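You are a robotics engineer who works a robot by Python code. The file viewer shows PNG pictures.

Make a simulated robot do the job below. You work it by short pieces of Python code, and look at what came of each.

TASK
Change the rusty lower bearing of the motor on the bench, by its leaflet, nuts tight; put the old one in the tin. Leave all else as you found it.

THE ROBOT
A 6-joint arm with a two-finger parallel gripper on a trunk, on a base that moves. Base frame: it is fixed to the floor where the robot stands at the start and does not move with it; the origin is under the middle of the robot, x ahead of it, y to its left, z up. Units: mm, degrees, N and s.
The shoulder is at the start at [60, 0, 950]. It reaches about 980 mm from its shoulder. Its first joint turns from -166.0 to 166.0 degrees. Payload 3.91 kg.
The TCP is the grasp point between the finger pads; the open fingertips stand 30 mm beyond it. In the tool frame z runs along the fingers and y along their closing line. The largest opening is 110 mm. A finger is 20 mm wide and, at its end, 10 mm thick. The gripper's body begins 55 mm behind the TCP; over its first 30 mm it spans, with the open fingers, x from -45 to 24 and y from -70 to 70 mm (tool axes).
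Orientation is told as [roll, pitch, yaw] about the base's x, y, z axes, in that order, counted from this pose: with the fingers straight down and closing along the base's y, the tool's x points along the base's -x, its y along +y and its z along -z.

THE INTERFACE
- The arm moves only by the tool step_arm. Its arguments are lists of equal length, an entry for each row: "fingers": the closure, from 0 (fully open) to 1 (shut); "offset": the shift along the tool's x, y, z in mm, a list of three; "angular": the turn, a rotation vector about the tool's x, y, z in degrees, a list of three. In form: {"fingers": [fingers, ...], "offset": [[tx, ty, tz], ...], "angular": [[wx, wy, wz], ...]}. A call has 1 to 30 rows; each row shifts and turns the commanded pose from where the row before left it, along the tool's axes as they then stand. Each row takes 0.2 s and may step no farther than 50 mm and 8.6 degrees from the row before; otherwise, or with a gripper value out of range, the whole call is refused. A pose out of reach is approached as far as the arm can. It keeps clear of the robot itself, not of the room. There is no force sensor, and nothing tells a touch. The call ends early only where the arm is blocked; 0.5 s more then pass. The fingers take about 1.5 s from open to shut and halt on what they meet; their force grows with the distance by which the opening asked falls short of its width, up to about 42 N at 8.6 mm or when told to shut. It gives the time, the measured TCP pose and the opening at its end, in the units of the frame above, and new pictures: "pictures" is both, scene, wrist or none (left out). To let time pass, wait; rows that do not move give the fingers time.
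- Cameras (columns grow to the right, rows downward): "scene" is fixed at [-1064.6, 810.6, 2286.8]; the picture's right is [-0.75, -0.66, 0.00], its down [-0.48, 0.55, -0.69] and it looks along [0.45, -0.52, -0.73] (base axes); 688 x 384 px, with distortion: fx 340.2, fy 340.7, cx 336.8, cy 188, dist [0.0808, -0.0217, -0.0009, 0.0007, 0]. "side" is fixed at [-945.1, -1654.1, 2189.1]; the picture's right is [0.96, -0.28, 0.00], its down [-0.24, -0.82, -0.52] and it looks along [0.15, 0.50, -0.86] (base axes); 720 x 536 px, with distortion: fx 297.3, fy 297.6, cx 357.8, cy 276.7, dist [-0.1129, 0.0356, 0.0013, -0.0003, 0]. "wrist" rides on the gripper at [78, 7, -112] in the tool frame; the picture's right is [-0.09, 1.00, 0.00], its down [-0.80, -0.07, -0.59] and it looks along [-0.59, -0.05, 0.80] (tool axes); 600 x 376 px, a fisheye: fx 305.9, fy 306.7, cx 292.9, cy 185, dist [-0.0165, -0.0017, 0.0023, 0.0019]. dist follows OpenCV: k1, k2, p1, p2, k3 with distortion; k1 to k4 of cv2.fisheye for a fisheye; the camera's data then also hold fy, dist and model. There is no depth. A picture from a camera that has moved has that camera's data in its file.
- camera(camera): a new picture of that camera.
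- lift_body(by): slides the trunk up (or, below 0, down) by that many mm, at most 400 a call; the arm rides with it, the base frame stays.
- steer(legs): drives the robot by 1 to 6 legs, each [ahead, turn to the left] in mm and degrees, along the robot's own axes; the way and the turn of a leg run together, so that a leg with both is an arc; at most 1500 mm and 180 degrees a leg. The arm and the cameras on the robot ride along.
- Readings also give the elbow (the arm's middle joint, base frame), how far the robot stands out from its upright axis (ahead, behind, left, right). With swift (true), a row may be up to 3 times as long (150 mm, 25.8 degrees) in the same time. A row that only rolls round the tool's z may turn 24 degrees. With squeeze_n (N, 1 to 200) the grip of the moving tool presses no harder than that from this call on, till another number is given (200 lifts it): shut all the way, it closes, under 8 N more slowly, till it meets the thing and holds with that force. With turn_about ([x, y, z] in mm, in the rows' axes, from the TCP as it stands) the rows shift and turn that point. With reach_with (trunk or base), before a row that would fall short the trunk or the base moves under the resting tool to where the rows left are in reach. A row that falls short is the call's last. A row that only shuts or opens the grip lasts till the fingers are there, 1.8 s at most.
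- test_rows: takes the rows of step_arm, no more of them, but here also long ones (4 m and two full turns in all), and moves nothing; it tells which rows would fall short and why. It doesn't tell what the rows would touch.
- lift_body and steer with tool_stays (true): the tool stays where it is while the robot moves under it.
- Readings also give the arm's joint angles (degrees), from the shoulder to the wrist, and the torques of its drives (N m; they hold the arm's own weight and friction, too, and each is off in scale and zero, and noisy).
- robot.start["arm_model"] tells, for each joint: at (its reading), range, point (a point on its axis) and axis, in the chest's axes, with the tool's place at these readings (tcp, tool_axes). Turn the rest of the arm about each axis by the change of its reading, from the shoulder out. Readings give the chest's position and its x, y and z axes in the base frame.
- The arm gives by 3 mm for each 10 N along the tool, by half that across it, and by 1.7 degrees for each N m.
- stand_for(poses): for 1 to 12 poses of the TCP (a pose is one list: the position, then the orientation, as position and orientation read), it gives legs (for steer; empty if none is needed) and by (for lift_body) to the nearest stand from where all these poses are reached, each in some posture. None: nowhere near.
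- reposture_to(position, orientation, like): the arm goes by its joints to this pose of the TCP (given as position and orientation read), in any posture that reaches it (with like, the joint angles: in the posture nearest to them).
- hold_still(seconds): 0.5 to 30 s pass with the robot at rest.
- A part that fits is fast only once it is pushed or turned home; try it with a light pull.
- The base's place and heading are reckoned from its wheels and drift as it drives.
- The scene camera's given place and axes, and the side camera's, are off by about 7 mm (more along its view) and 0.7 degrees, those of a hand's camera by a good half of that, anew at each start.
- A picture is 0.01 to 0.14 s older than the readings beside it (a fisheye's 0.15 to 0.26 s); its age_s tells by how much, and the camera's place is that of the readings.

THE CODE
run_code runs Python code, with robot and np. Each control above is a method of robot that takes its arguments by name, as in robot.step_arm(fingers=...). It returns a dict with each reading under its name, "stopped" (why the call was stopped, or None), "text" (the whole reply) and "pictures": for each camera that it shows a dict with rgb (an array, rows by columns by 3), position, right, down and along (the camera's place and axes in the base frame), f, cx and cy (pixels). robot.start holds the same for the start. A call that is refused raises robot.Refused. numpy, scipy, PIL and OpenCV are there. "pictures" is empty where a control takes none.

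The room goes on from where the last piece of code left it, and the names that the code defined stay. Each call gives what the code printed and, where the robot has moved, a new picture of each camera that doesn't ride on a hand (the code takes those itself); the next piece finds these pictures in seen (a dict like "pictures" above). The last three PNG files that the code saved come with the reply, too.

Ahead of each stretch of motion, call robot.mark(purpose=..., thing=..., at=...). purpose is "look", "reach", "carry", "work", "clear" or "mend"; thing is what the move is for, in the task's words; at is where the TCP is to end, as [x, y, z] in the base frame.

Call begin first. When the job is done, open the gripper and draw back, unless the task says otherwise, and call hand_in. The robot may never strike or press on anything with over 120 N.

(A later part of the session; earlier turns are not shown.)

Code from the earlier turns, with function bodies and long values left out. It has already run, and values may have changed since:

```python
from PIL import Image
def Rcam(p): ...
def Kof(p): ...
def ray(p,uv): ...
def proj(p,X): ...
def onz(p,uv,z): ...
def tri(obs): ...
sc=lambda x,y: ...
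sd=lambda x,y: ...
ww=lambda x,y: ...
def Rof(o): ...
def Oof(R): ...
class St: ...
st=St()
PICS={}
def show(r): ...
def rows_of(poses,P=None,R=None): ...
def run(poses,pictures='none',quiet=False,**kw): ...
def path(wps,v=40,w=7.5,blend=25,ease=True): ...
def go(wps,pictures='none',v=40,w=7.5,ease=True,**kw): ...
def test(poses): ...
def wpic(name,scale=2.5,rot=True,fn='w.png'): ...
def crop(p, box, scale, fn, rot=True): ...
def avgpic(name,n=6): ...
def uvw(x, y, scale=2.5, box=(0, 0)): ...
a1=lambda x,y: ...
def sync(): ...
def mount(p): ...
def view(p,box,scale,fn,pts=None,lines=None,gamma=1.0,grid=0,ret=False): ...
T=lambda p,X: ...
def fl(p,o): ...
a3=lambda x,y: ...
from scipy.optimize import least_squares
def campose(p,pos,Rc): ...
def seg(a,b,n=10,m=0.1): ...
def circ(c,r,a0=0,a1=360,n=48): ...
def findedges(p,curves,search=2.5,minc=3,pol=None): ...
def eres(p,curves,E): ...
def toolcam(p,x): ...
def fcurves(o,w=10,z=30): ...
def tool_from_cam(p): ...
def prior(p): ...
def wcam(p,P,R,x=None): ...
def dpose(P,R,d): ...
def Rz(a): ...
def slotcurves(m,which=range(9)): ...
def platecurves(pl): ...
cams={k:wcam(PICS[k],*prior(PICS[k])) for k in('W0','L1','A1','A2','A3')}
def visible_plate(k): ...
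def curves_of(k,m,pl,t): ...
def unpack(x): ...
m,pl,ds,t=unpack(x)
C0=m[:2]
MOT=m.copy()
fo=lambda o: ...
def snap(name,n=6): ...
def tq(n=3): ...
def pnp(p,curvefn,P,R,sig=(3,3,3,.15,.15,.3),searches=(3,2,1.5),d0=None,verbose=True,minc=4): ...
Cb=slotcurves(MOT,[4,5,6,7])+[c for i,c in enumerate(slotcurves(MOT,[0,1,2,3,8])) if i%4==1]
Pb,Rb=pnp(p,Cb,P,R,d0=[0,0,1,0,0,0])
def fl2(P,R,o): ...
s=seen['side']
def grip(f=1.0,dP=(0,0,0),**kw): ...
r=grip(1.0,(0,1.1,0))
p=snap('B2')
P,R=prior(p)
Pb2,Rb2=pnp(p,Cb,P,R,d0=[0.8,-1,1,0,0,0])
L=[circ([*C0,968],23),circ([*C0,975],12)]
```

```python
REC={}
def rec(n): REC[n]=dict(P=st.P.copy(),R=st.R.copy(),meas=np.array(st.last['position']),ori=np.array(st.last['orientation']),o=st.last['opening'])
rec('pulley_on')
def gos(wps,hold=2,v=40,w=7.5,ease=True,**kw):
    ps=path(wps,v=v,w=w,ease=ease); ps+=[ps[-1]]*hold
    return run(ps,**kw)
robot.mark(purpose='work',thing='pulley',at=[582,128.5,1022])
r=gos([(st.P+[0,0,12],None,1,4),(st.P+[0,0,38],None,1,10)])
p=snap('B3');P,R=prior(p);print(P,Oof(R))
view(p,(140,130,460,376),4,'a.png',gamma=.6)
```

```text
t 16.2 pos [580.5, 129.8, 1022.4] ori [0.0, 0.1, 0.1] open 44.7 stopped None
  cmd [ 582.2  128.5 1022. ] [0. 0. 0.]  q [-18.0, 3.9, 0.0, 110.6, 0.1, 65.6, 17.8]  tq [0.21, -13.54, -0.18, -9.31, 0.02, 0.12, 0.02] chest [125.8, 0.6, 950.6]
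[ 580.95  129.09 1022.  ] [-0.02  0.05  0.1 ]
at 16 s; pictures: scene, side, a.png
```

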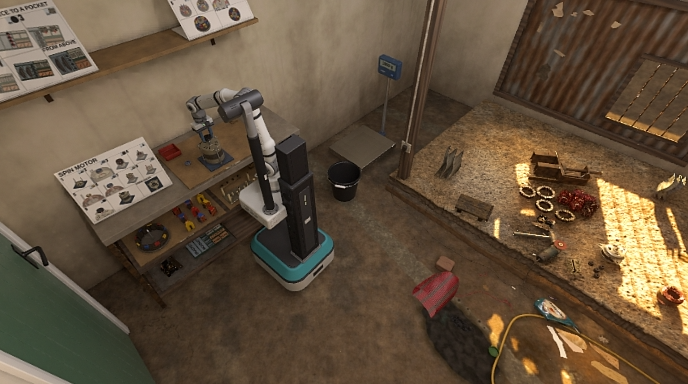

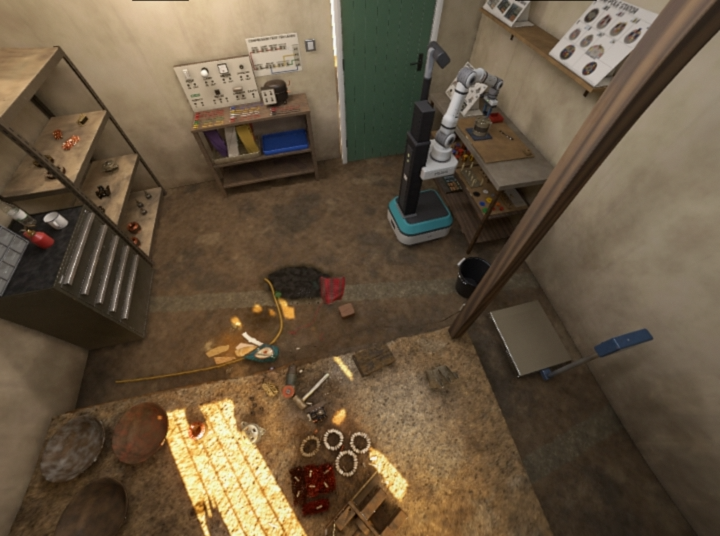

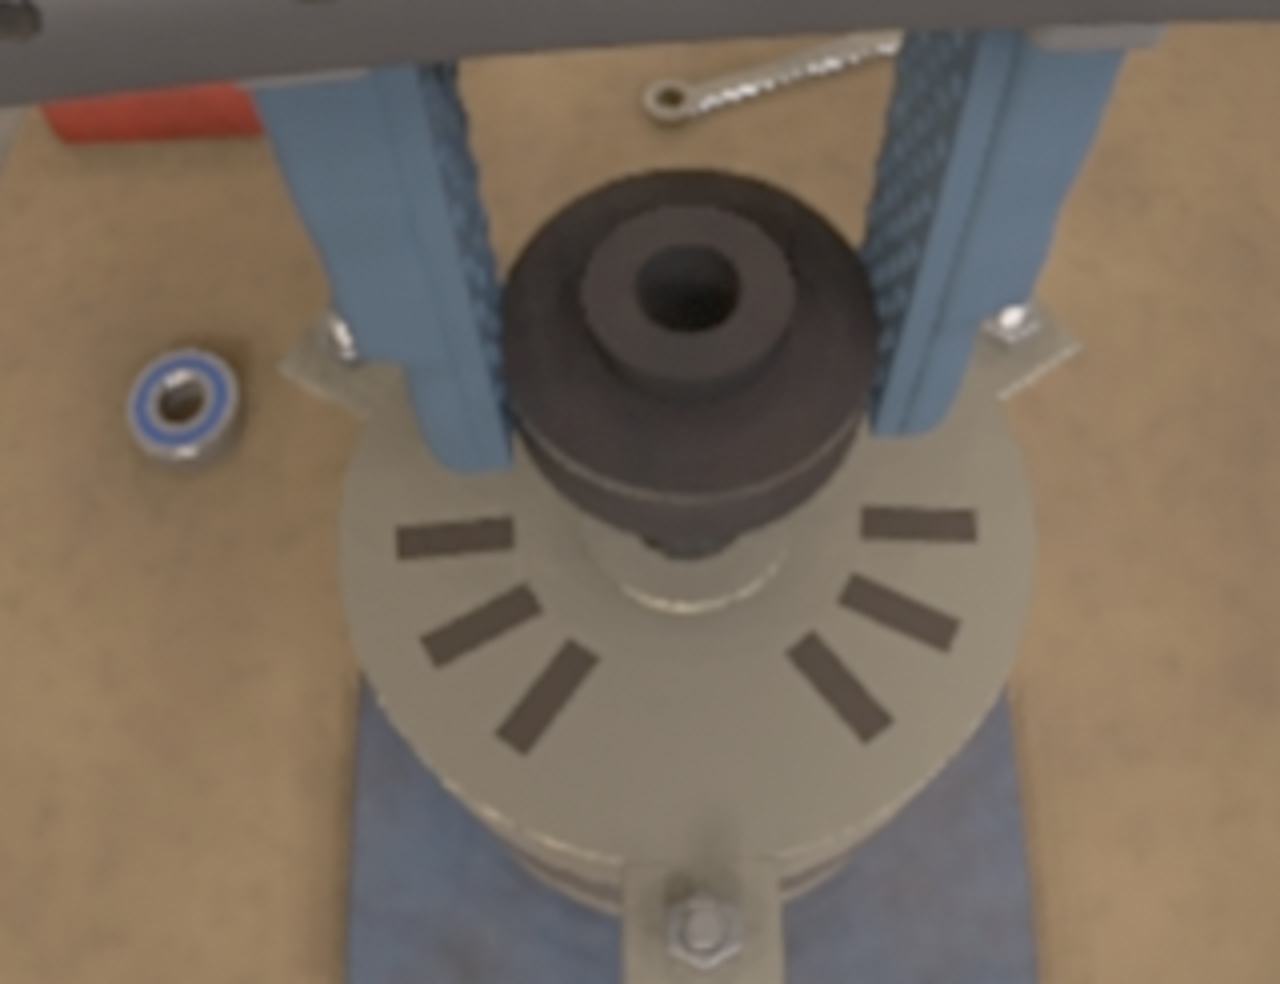

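```python
p=PICS['B3'];P,R=prior(p)
Cc=slotcurves(MOT,[3,4,5,6,7,8])
Pb3,Rb3=pnp(p,Cc,P,R,d0=[0.8,-1,-3,0,0,0],sig=(5,5,5,.1,.1,.3))
print(Pb3-Pb2)
for k in('B1','B2','B3'):
    q=PICS[k];print(k,q['position'],q['age_s'])
```

```text
pnp [ 581.6   128.02 1019.73] [-0.    0.07  0.04] d [ 0.65 -1.07 -2.27  0.01  0.02 -0.07] rms 0.1119094553747907 132
[ 0.98 -0.18 35.51]
B1 [ 503.3  133.7 1099. ] 0.23
B2 [ 502.6  136.7 1098.8] 0.223
B3 [ 504.4  134.9 1133.3] 0.217
at 16 s; pictures: none, as the robot has not moved
```

```python
robot.mark(purpose='carry',thing='pulley',at=[522,285,868])
r=gos([([530,275,1020],[0,0,0],1,40),([522,285,900],None,1,40),([522,285,869],None,1,14)])
p=snap('B4');P,R=prior(p);print(P,Oof(R))
view(p,(0,0,600,376),2.5,'a.png',gamma=.7)
```

```text
t 19.0 pos [519.9, 285.4, 870.2] ori [0.0, 0.1, 0.1] open 44.7 stopped None
  cmd [522. 285. 869.] [0. 0. 0.]  q [-40.3, 18.0, 0.0, 118.8, 0.1, 43.2, 40.0]  tq [0.37, -18.78, -0.22, -7.59, 0.05, 0.14, 0.09] chest [125.7, 0.6, 950.6]
[519.87 285.54 870.3 ] [0.04 0.05 0.17]
at 19 s; pictures: scene, side, a.png
```

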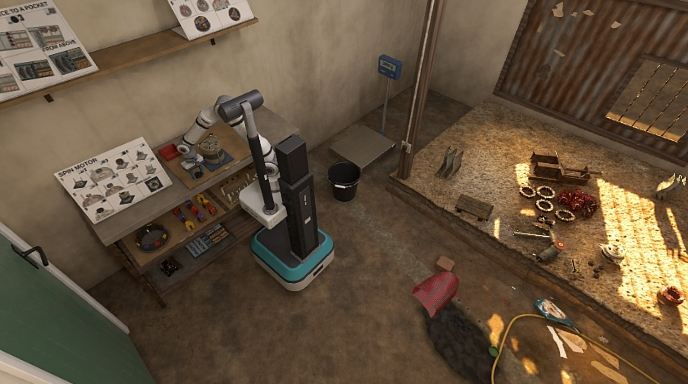

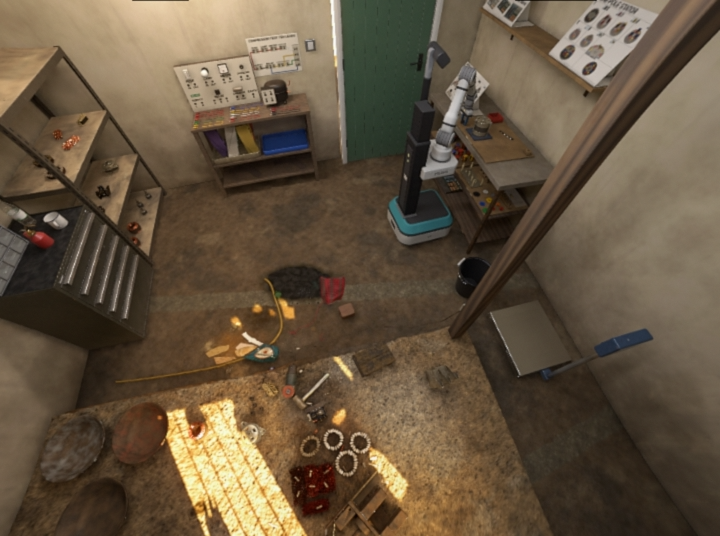

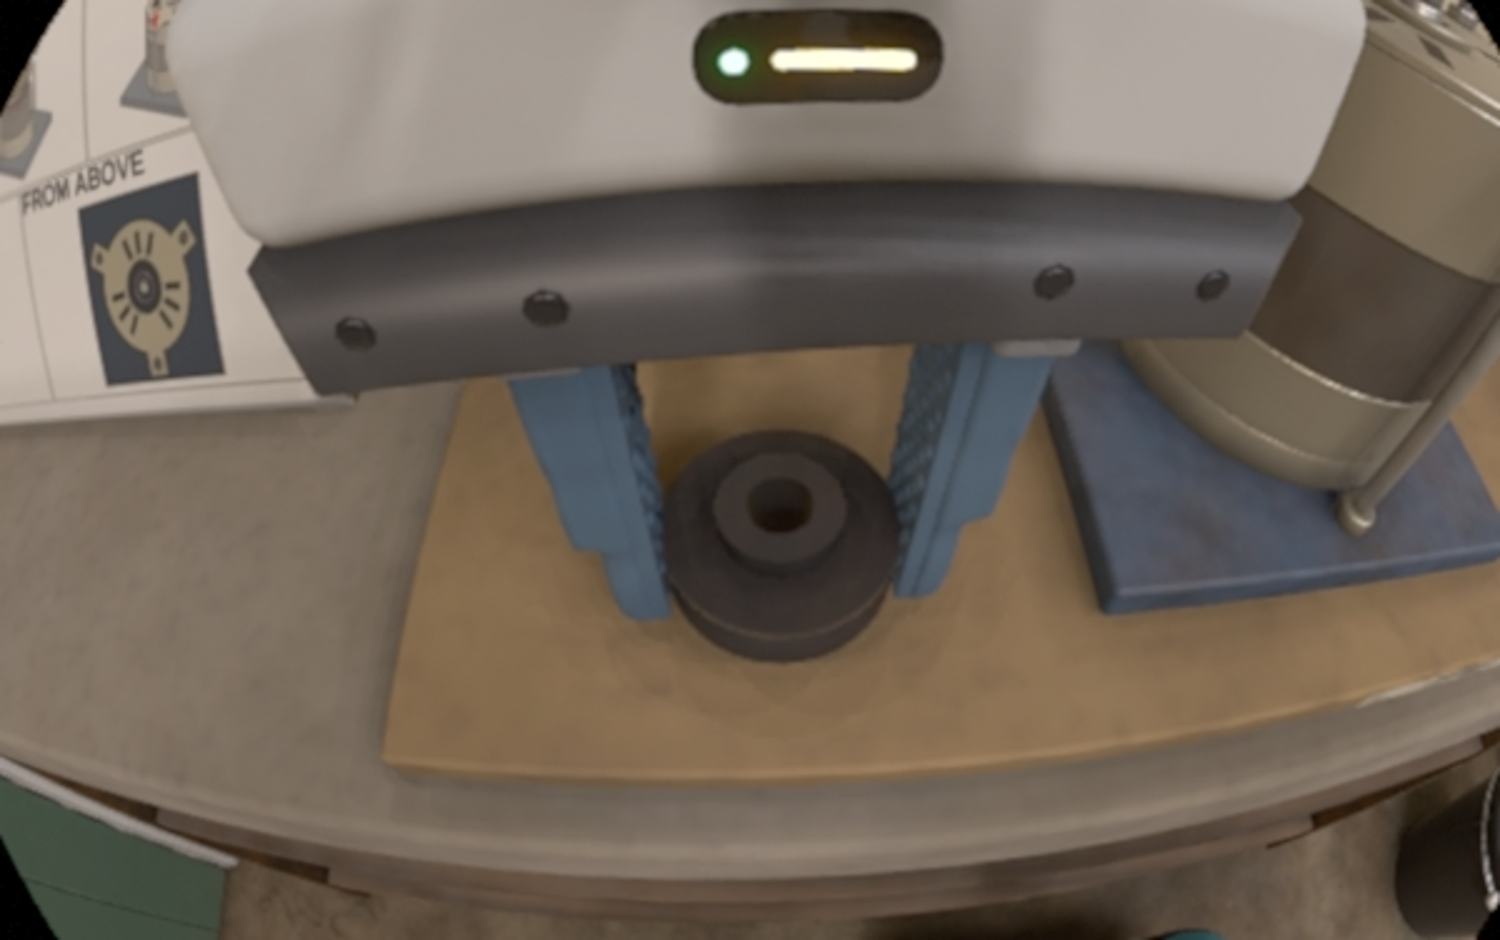

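```python
keys=['W0','A2','B2','B3','B4']; pri={k:prior(PICS[k]) for k in keys}
for k in keys: cams[k]=wcam(PICS[k],*pri[k])
def mcurves(k,g):
    m=np.r_[g[:8]]; zt,t,th,a,b=g[8:13]; R,zb1,zb2=g[13:16]
    pl=np.r_[m[0],m[1],zt,th,a,b]; pt=platecurves(pl); pb=platecurves(pl-[0,0,t,0,0,0]); c=m[:2]
    if k=='W0': return slotcurves(m,[4,5,6,7])+[pb[0][0:22],pb[3]]
    if k=='A2': return slotcurves(m,[2,3,4,5,6,7])+[pt[0][:20],pb[1],pt[2][:4],pt[3][22:]]
    if k=='B2': return slotcurves(m,[4,5,6,7])+[cc for i,cc in enumerate(slotcurves(m,[3,8])) if i%4==1]
    if k=='B3': return slotcurves(m,[3,4,5,6,7,8])+[pt[1][:12],pt[3][18:]]
    if k=='B4': return [pb[0][5:],pb[1][:14],pt[0][5:],pt[1][:14],circ([*c,zb1],R,110,165,20),circ([*c,zb2],R,110,165,20)]
s=0.975
g=np.r_[580.5,128.5,955,MOT[3],MOT[4:7]*s,24,841,8,-3.06,81.5*s,80.8*s,55.5*s,872,915]
for k,box,sc_,fn in[('B4',(400,0,600,260),5,'a.png'),('B3',(140,130,460,376),4,'b.png')]:
    view(cams[k],box,sc_,fn,lines=mcurves(k,g)+[circ([*g[:2],g[2]],g[13])],gamma=.7)
```

```text
at 19 s; pictures: a.png, b.png
```

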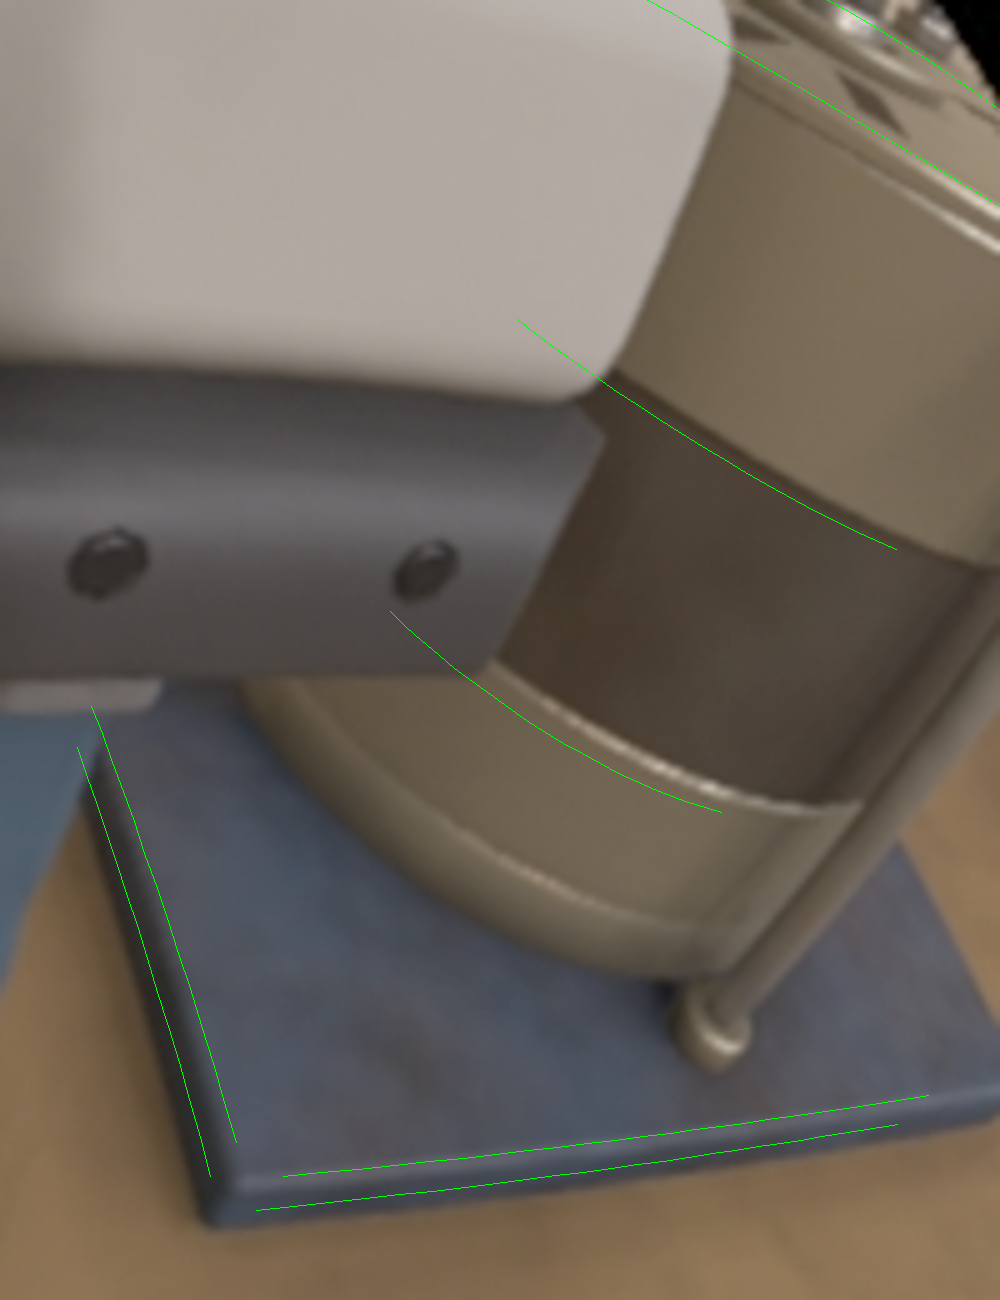

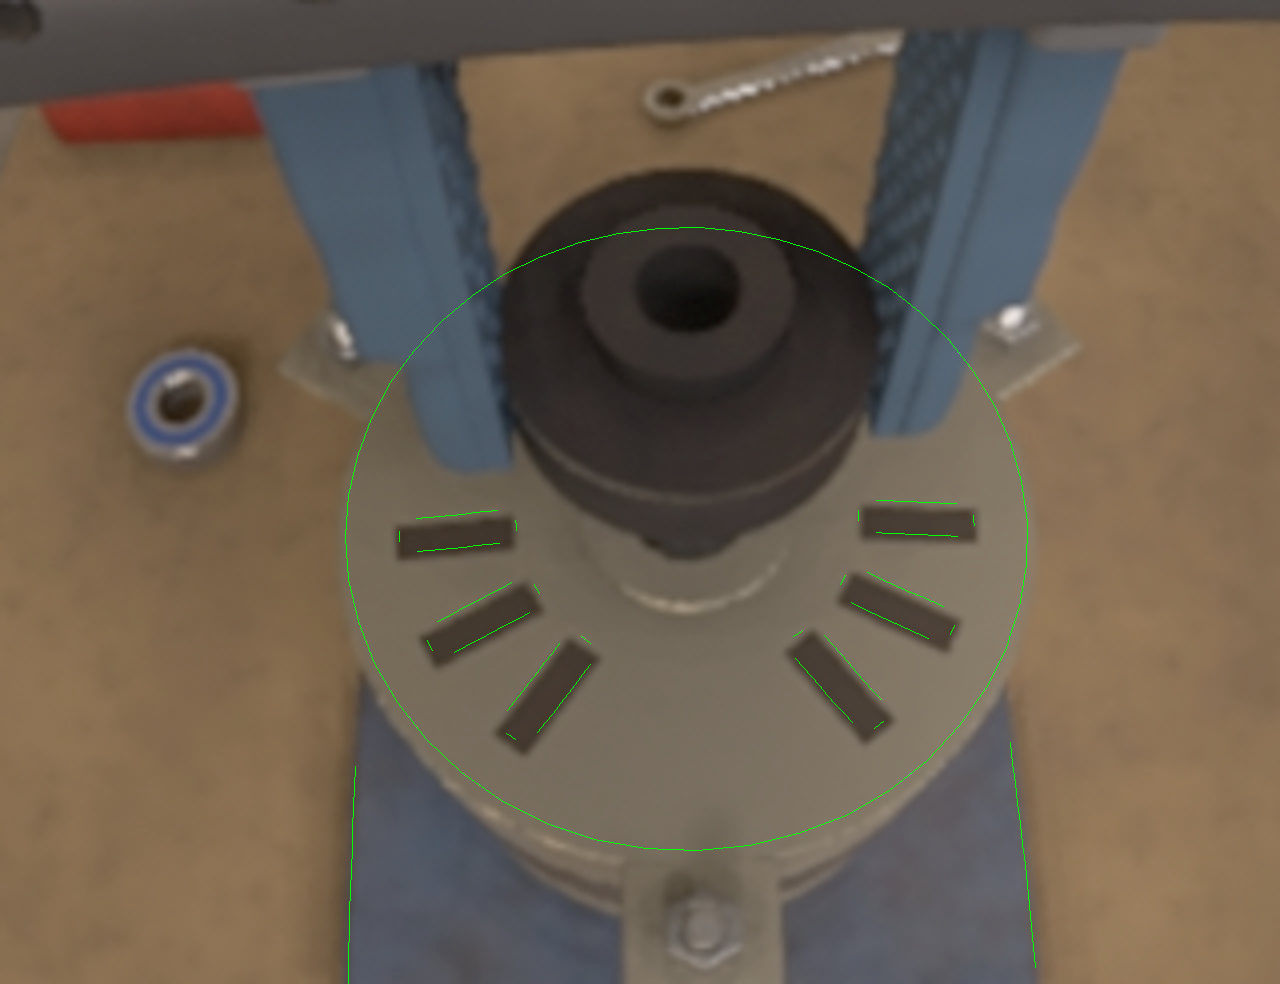

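```python
def mcurves(k,g):
    m=np.r_[g[:8]]; zt,t,th,a,b=g[8:13]; R,zb1,zb2=g[13:16]
    pl=np.r_[m[0],m[1],zt,th,a,b]; pt=platecurves(pl); pb=platecurves(pl-[0,0,t,0,0,0]); c=m[:2]
    if k=='W0': return slotcurves(m,[4,5,6,7])+[pb[0][0:22],pb[3]]
    if k=='A2': return slotcurves(m,[2,3,4,5,6,7])+[pt[0][:20],pb[1],pt[2][:4],pt[3][22:],circ([*c,m[2]-.5],R,-10,40,10),circ([*c,m[2]-.5],R,210,280,10)]
    if k=='B2': return slotcurves(m,[4,5,6,7])+[cc for i,cc in enumerate(slotcurves(m,[3,8])) if i%4==1]
    if k=='B3': return slotcurves(m,[3,4,5,6,7,8])+[pt[1][:12],pt[3][18:],circ([*c,m[2]-.5],R,80,115,10),circ([*c,m[2]-.5],R,245,280,10)]
    if k=='B4': return [pb[0][5:],pb[1][:14],circ([*c,zb2],R,135,165,12)]+[cc for i,cc in enumerate(slotcurves(m,[5])) if i%2==0]
g=np.r_[580.5,128.7,952.3,MOT[3],MOT[4:7],24,836.5,8,-3.06,81.5,80.8,56,874,915]
x=np.r_[g,np.zeros(6*len(keys))]
sg={'W0':[2.5,2.5,.6,.1,.1,.3]}
for it,sr in enumerate([4,3,2,1.5]):
    Es={k:findedges(wcam(PICS[k],*dpose(*pri[k],x[16+6*i:22+6*i])),mcurves(k,x[:16]),search=sr,minc=4) for i,k in enumerate(keys)}
    def res(x):
        r=[]
        for i,k in enumerate(keys):
            d=x[16+6*i:22+6*i]
            r.append(eres(wcam(PICS[k],*dpose(*pri[k],d)),mcurves(k,x[:16]),Es[k])/.7)
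            r.append(d/sg.get(k,[.7,.7,.5,.12,.12,.12]))
        r.append([(x[14]-874)/5,(x[9]-8)/1]);return np.concatenate(r)
    f=least_squares(res,x,loss='soft_l1');x=f.x; print(np.std(f.fun)*.7,len(f.fun))
g=x[:16];print(g);print(x[16:].reshape(-1,6))
for i,k in enumerate(keys): cams[k]=wcam(PICS[k],*dpose(*pri[k],x[16+6*i:22+6*i]))
for k,box,sc_,fn in[('B4',(400,0,600,260),5,'a.png'),('B3',(140,130,460,376),4,'b.png')]:
    view(cams[k],box,sc_,fn,lines=mcurves(k,g)+[circ([*g[:2],g[2]],g[13])],gamma=.7)
```

```text
0.7042371729063754 685
0.3561092496066024 693
0.2860347984550977 703
0.2784217462772239 703
[   579.55    129.63    955.22     -3.47     27.01     45.69      5.78     24.03    840.16      7.58     -3.06     80.36     79.44     55.4     874.
 -19906.34]
[[ 1.25  0.55 -0.27  0.3   0.06  0.27]
 [-1.44 -0.09  0.23  0.2   0.01 -0.06]
 [ 0.37  0.17  0.08  0.04 -0.   -0.1 ]
 [ 0.07  0.68  0.33  0.21  0.01 -0.01]
 [ 0.15 -1.21 -0.61 -0.01  0.04  0.1 ]]
at 19 s; pictures: a.png, b.png
```

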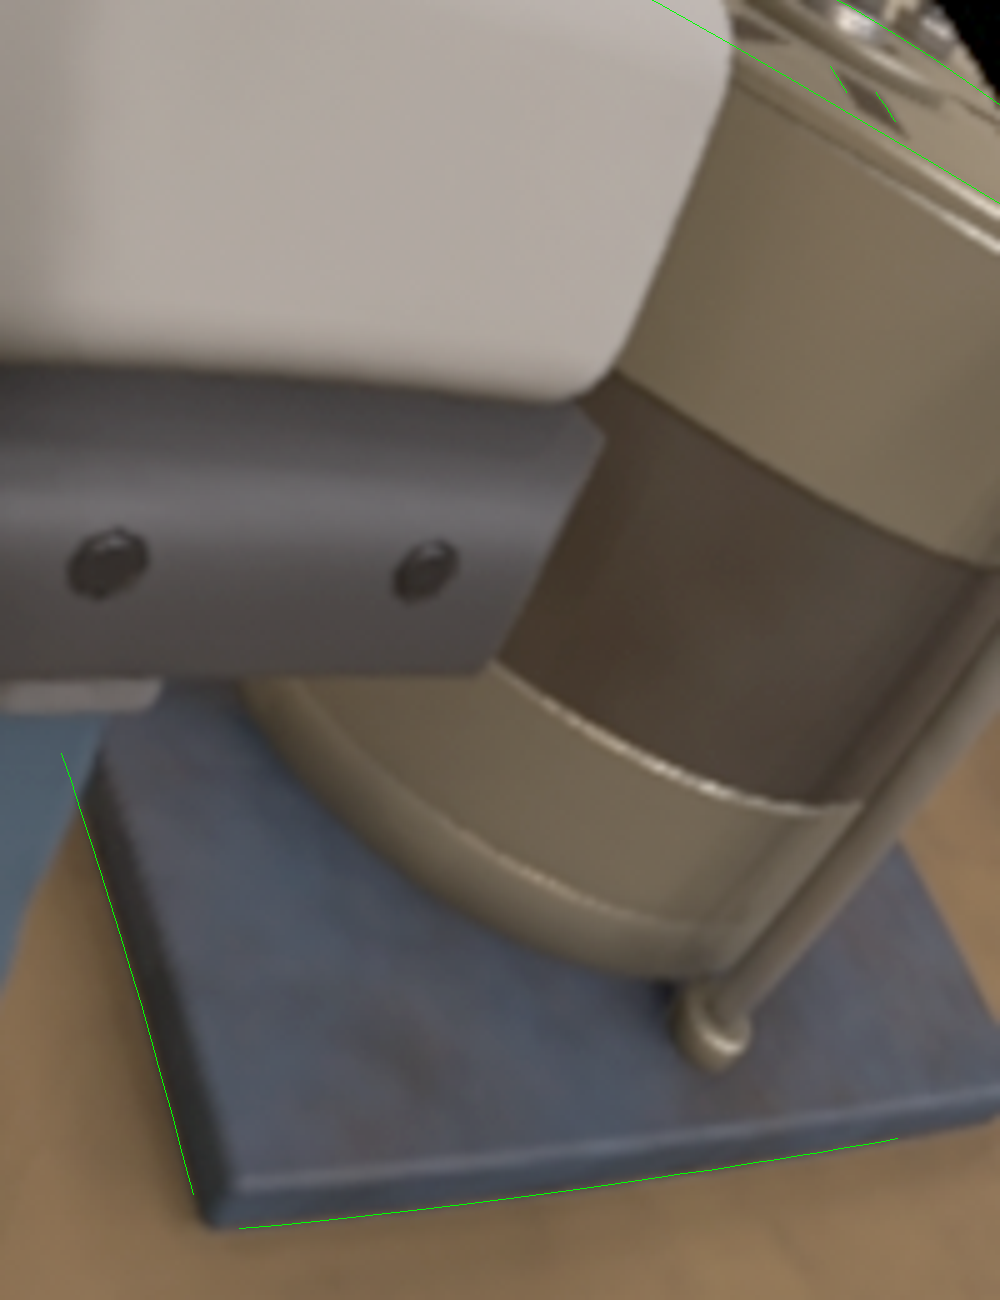

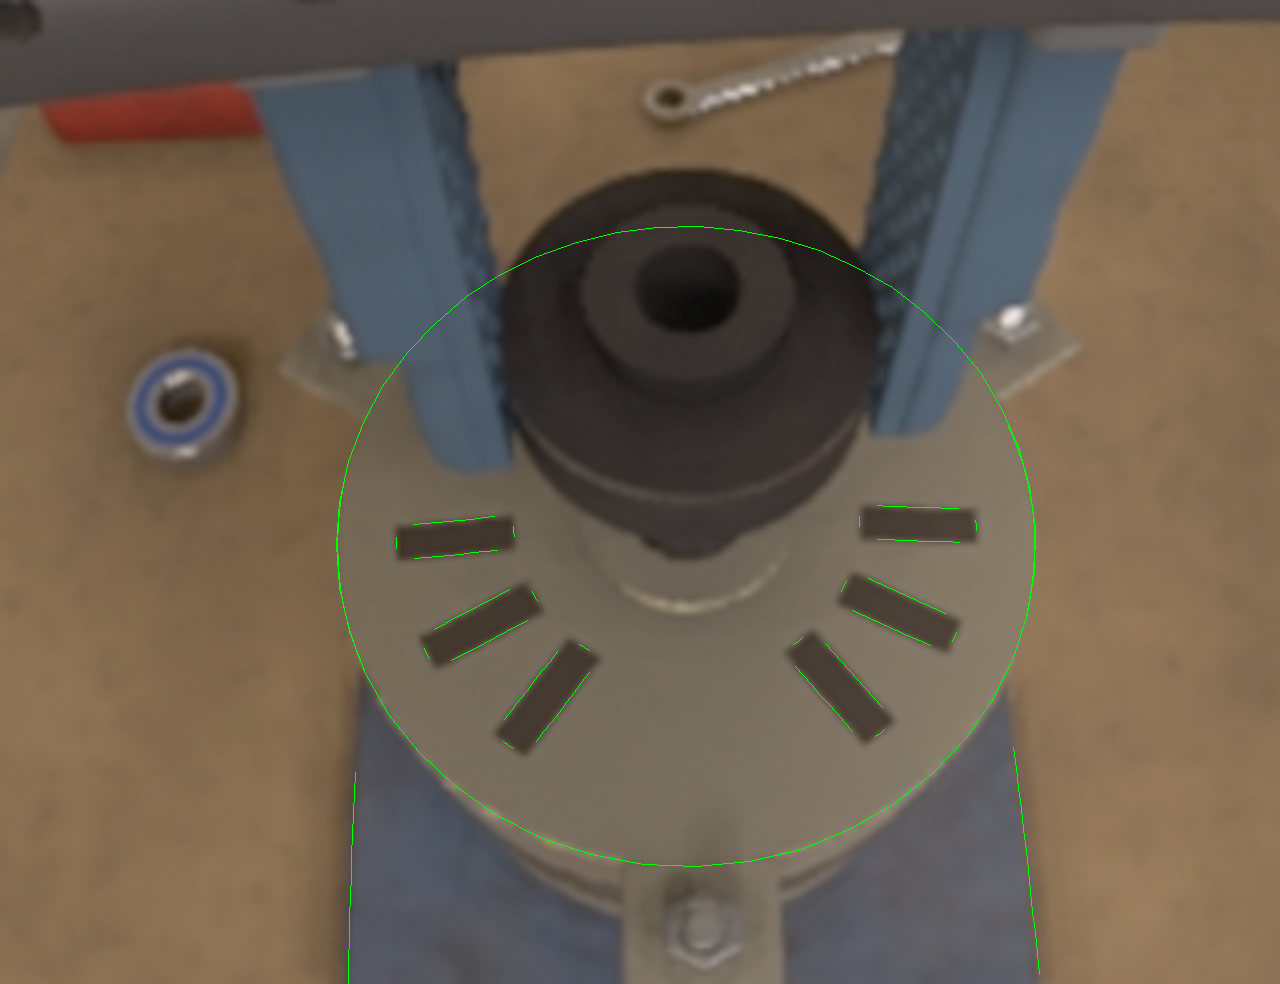

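```python
G=g.copy(); MOT=g[:8].copy(); C0=MOT[:2].copy()
r=gos([([522,285,862.5],None,1,4)],hold=1)
p=snap('B5');P,R=prior(p);print(P,Oof(R))
view(p,(200,130,420,320),5,'a.png',gamma=.7)
```

```text
t 20.1 pos [520.2, 284.6, 863.9] ori [0.0, 0.1, 0.1] open 44.7 stopped None
  cmd [522.  285.  862.5] [0. 0. 0.]  q [-40.3, 18.6, 0.0, 119.1, 0.1, 42.3, 40.0]  tq [0.29, -17.96, -0.33, -7.6, 0.04, 0.14, 0.07] chest [125.7, 0.6, 950.6]
[519.96 284.66 863.75] [0.03 0.12 0.05]
at 20 s; pictures: scene, side, a.png
```

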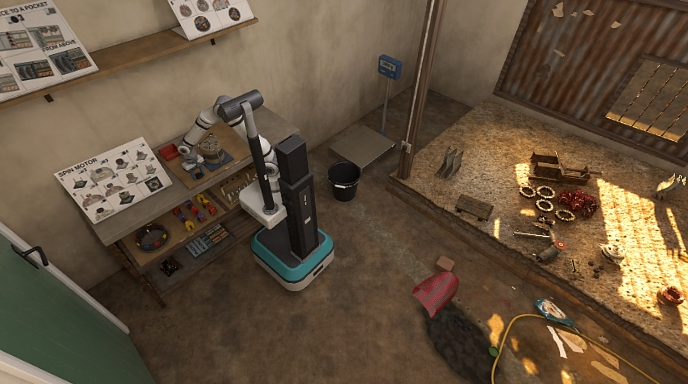

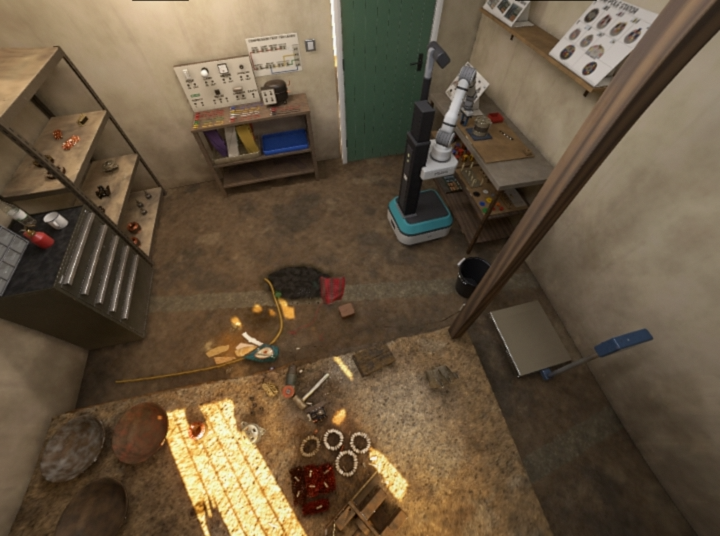

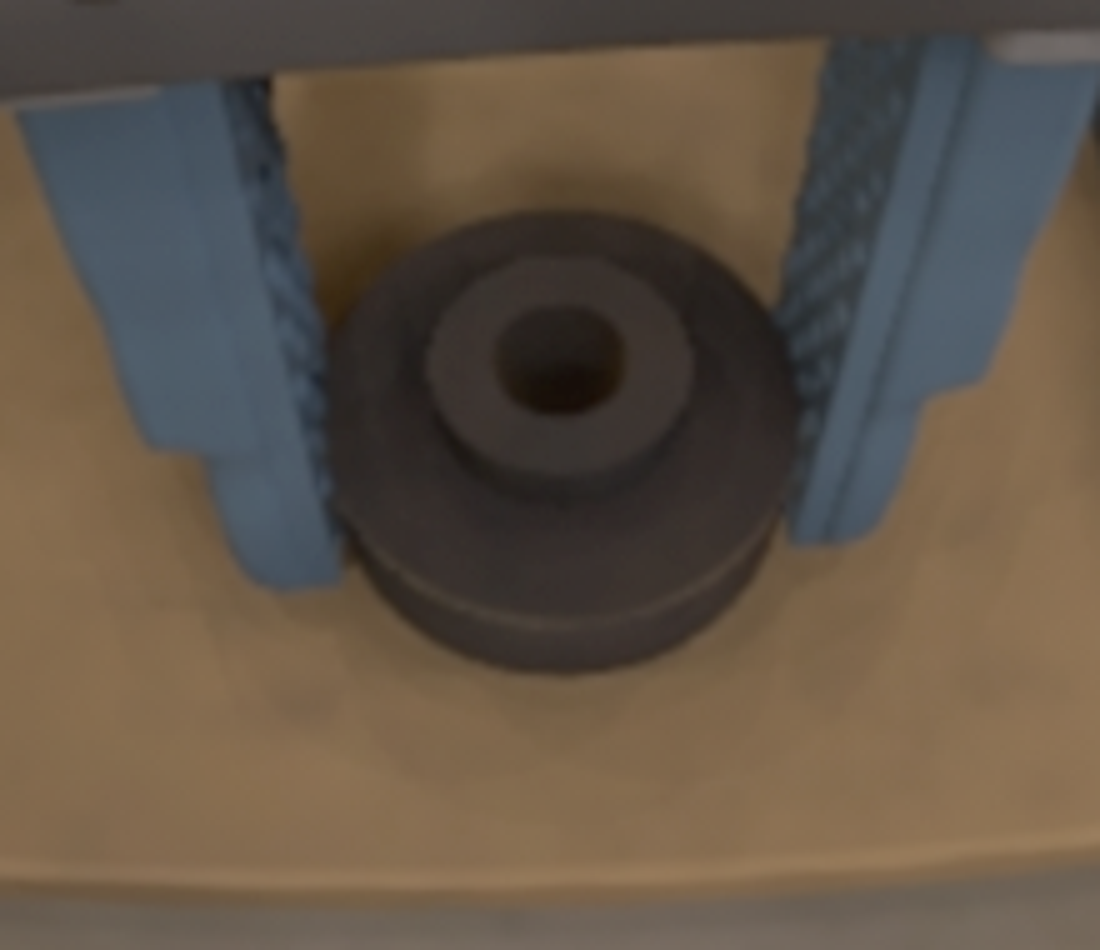

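```python
r=gos([([522,285,859.5],None,1,3)],hold=1)
p=snap('B6');P,R=prior(p);print(P,Oof(R))
view(p,(200,130,420,320),5,'a.png',gamma=.7)
```

```text
t 20.9 pos [521.7, 285.3, 862.2] ori [-0.1, 0.0, 0.1] open 44.7 stopped None
  cmd [522.  285.  859.5] [0. 0. 0.]  q [-40.3, 18.8, 0.0, 119.1, 0.0, 42.1, 40.1]  tq [0.38, -17.66, -0.31, -6.8, 0.09, -0.04, 0.01] chest [125.6, 0.5, 950.7]
[521.29 285.05 862.01] [-0.08  0.03  0.1 ]
at 21 s; pictures: scene, side, a.png
```

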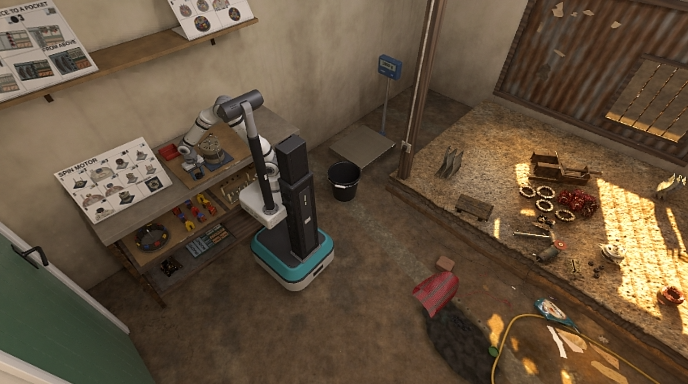

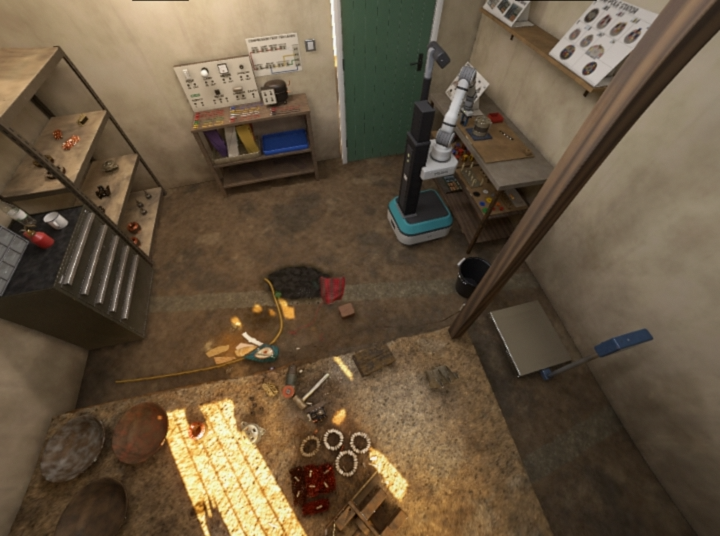

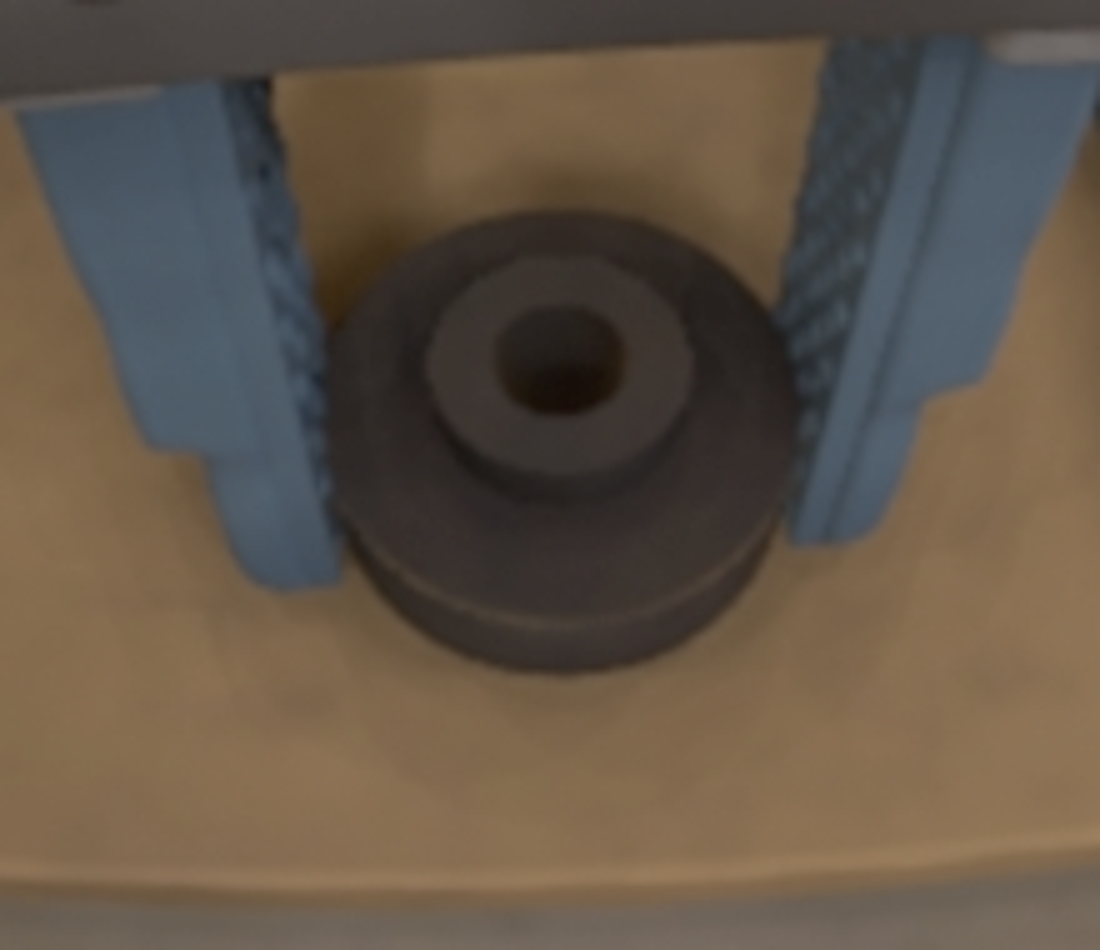

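```python
rec('pulley_down')
c2=cams['A2'];c3=cams['B3']
ZM=832.3
ring=tri([(c2,a1(586,176)),(c3,uvw(668,98,4,(140,130)))]);print(ring)
print(onz(c2,a1(586,176),ZM+4),onz(c2,a1(852,80),ZM+4),onz(c2,a1(838,92),ZM+4))
print('back edge',onz(c2,[uvw(1300,283),uvw(1372,293)],ZM-3))
print('new bearing',tri([(c2,a1(159,468)),(c3,uvw(183,401,4,(140,130))),(cams['B1'] if 0 else c2,a1(159,468))]))
view(c2,(345,135,435,185),14,'a.png',gamma=.7)
```

```text
(array([772.43, 116.52, 840.98]), [array([-0. ,  0.1]), array([ 0. , -0.1])])
[776.02 115.24 836.3 ] [815.76  -0.92 836.3 ] [809.78   7.24 836.3 ]
back edge [[ 929.25 -332.67  829.3 ]
 [ 922.44 -444.03  829.3 ]]
new bearing (array([673.29, 264.73, 839.45]), [array([ 0. , -0.1]), array([-0. ,  0.2]), array([ 0. , -0.1])])
at 21 s; pictures: a.png
```

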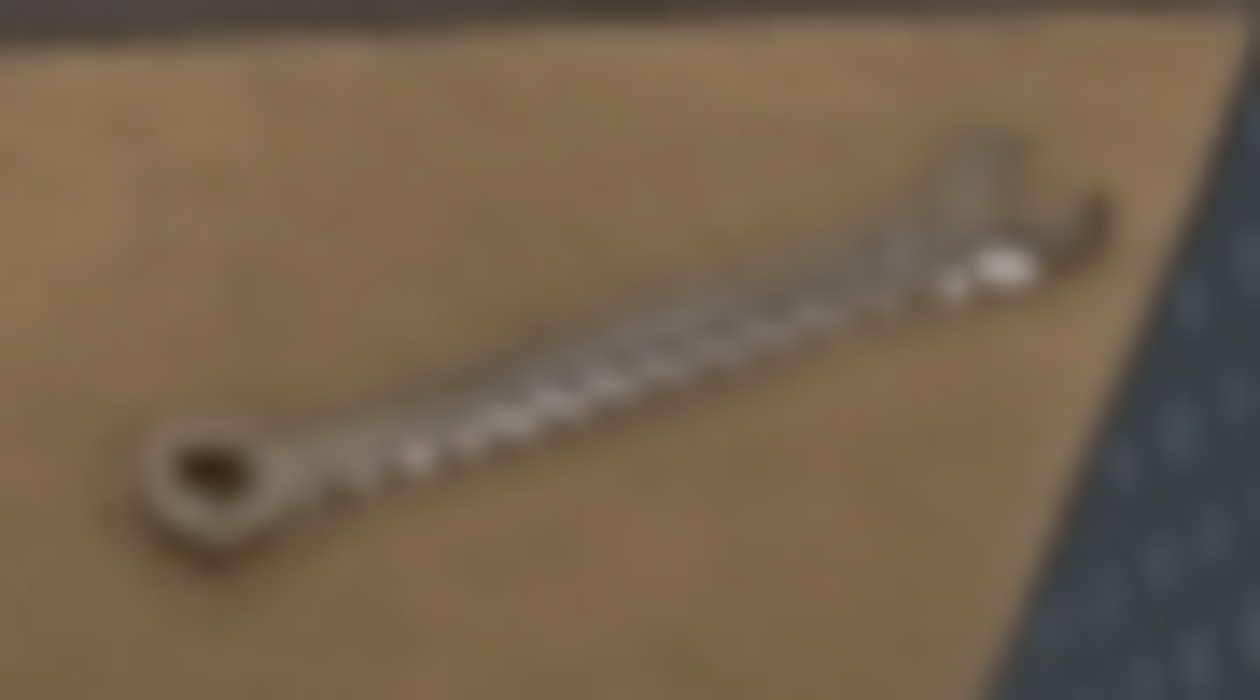

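```python
robot.mark(purpose='clear',thing='pulley',at=[522,285,900])
r=run([(st.P+[0,0,1.0],st.R,1.0),(st.P+[0,0,1.0],st.R,fo(62))],quiet=True)
rec('pulley_rel')
robot.mark(purpose='reach',thing='spanner',at=[793,59,900])
ps=path([([522,285,905],[0,0,0],fo(62),25),([560,275,1030],[0,0,-10],fo(62)),([680,170,1035],[0,0,-40],fo(50)),([785,68,975],[0,0,-68],fo(36)),([793,59,900],[0,0,-72.5],fo(34),30)])
ps+=[ps[-1]]*2
test(ps)
r=run(ps)
p=snap('C1');P,R=prior(p);print(P,Oof(R))
view(p,(0,0,600,376),2.5,'a.png',gamma=.7)
view(p,(240,170,380,376),6,'b.png',gamma=.7)
```

```text
every row is in reach
t 25.7 pos [792.0, 59.5, 900.9] ori [-0.1, 0.1, -72.5] open 34.8 stopped None
  cmd [793.  59. 900.] [  0.    0.  -72.5]  q [-5.6, 36.3, 0.0, 82.3, 0.1, 61.5, 78.0]  tq [-0.13, -27.32, -0.2, -9.08, -0.06, 0.07, 0.03] chest [125.9, 0.6, 950.7]
[792.98  60.28 900.03] [ -0.14   0.08 -72.51]
at 26 s; pictures: scene, side, a.png, b.png
```

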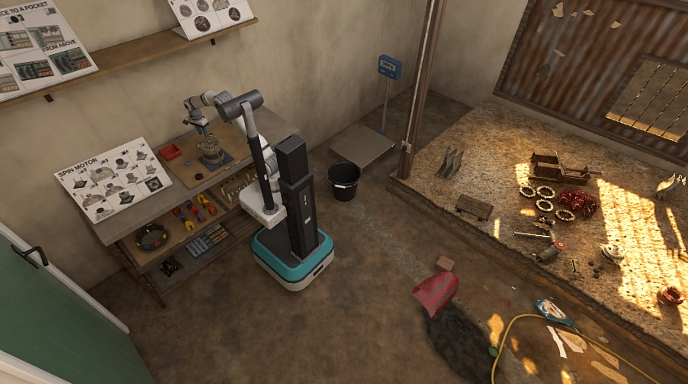

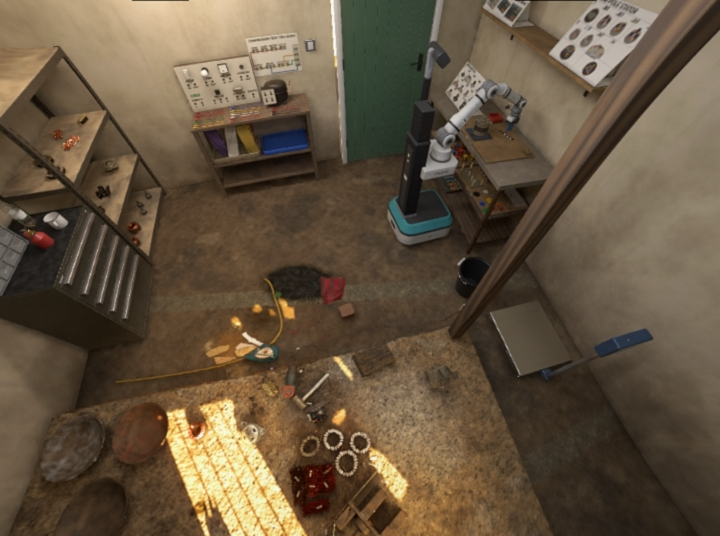

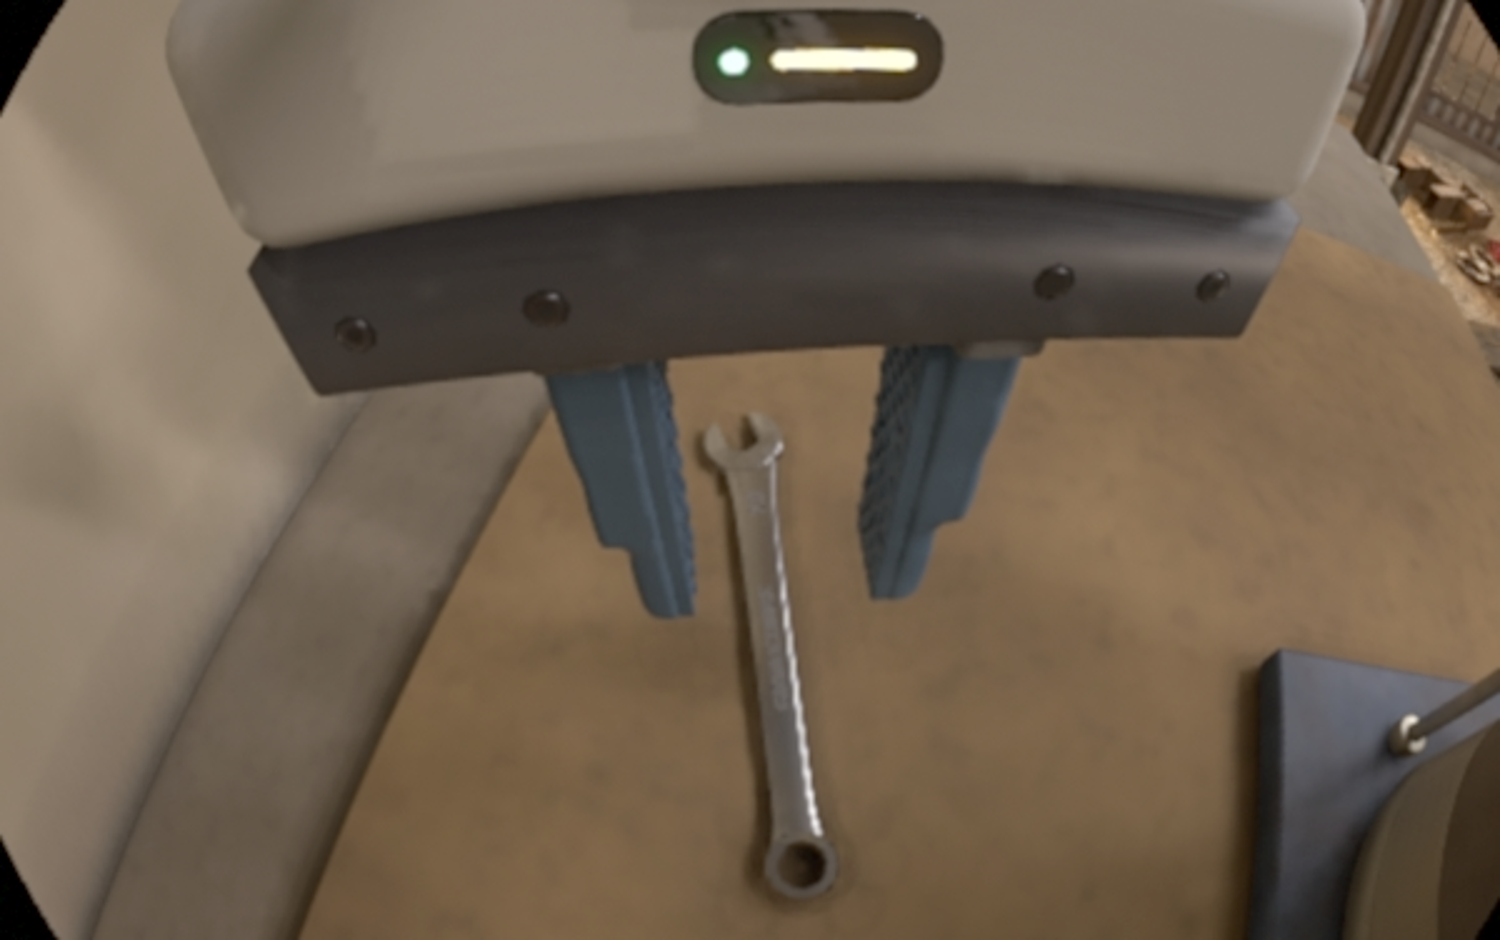

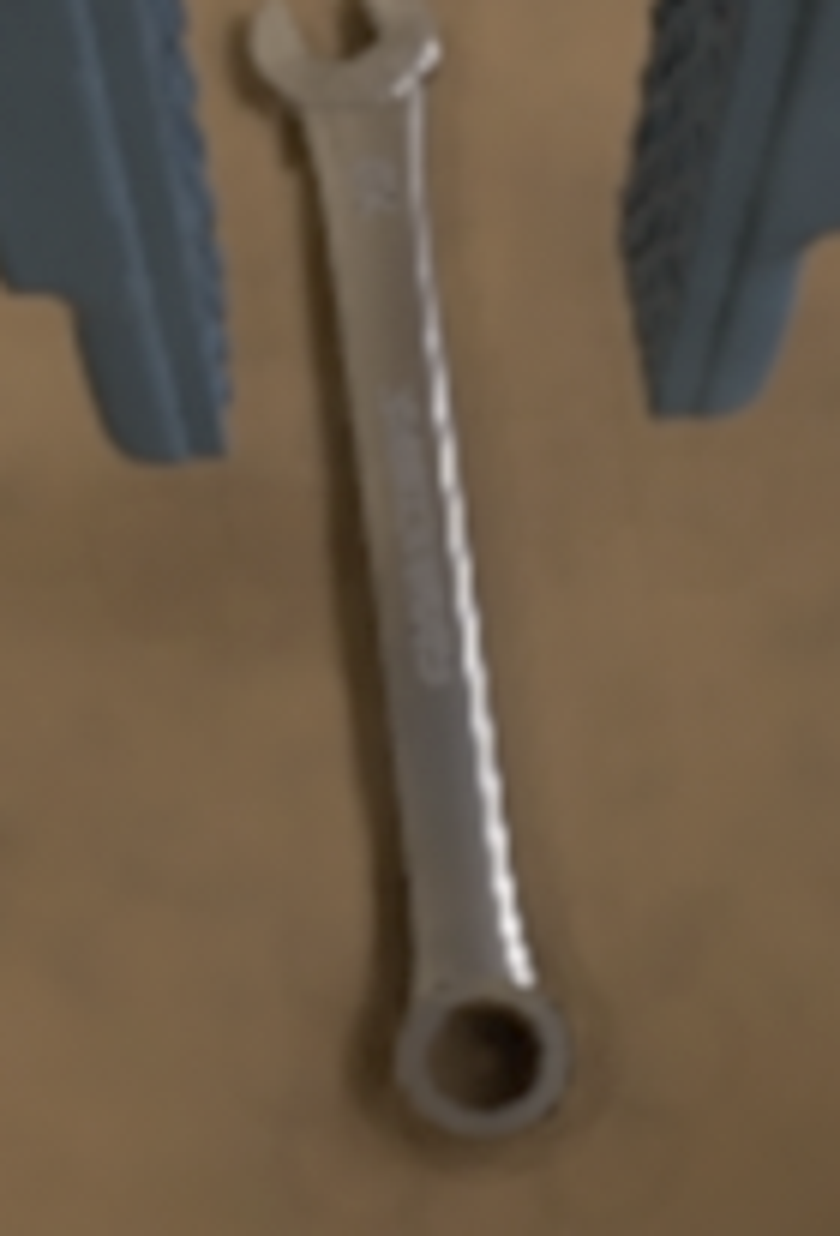

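```python
p=snap('C1',16);P,R=prior(p);c1=cams['C1']=wcam(p,P,R)
b=lambda x,y:uvw(x,y,6,(240,170))
print('ring',tri([(c1,b(484,1057)),(c2,a1(586,174)),(c3,uvw(668,97,4,(140,130)))]))
print('jaw',tri([(c1,uvw(735,450)),(c2,uvw(1025,215,14,(345,135)))]))
print('plate corner',onz(c1,uvw(1281,650),840.2),G[:2]+(Rz(-3.06)@[80,-80,0])[:2], onz(c1,uvw(1260,668),832.5))
for z in (836,839):
    print(z,onz(c1,[b(484,1057),b(415,950),b(530,950),b(365,560),b(465,560),b(325,200),b(424,200),b(398,1057),b(571,1057),b(425,1057),b(541,1057)],z))
view(c1,(300,325,340,368),24,'a.png',gamma=.6)
view(c1,(270,155,325,200),18,'b.png',gamma=.6)
```

```text
ring (array([775.65, 115.6 , 838.13]), [array([ 0.1, -1. ]), array([0. , 0.1]), array([-0.5, -0. ])])
jaw (array([819.14,  -2.15, 825.67]), [array([0. , 0.9]), array([ 0.3, -0.2])])
plate corner [652.98  44.44 840.2 ] [655.16  45.48] [655.88  46.82 832.5 ]
836 [[775.68 114.75 836.  ]
 [784.04 105.9  836.  ]
 [773.6  103.73 836.  ]
 [797.51  67.71 836.  ]
 [787.65  65.56 836.  ]
 [811.79  25.99 836.  ]
 [800.85  23.59 836.  ]
 [783.33 116.37 836.  ]
 [767.88 113.23 836.  ]
 [780.93 115.85 836.  ]
 [770.58 113.74 836.  ]]
839 [[775.72 115.14 839.  ]
 [783.93 106.44 839.  ]
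 [773.68 104.32 839.  ]
 [797.17  68.92 839.  ]
 [787.48  66.81 839.  ]
 [811.21  27.93 839.  ]
 [800.46  25.57 839.  ]
 [783.24 116.73 839.  ]
 [768.06 113.65 839.  ]
 [780.89 116.22 839.  ]
 [770.71 114.15 839.  ]]
at 26 s; pictures: a.png, b.png
```

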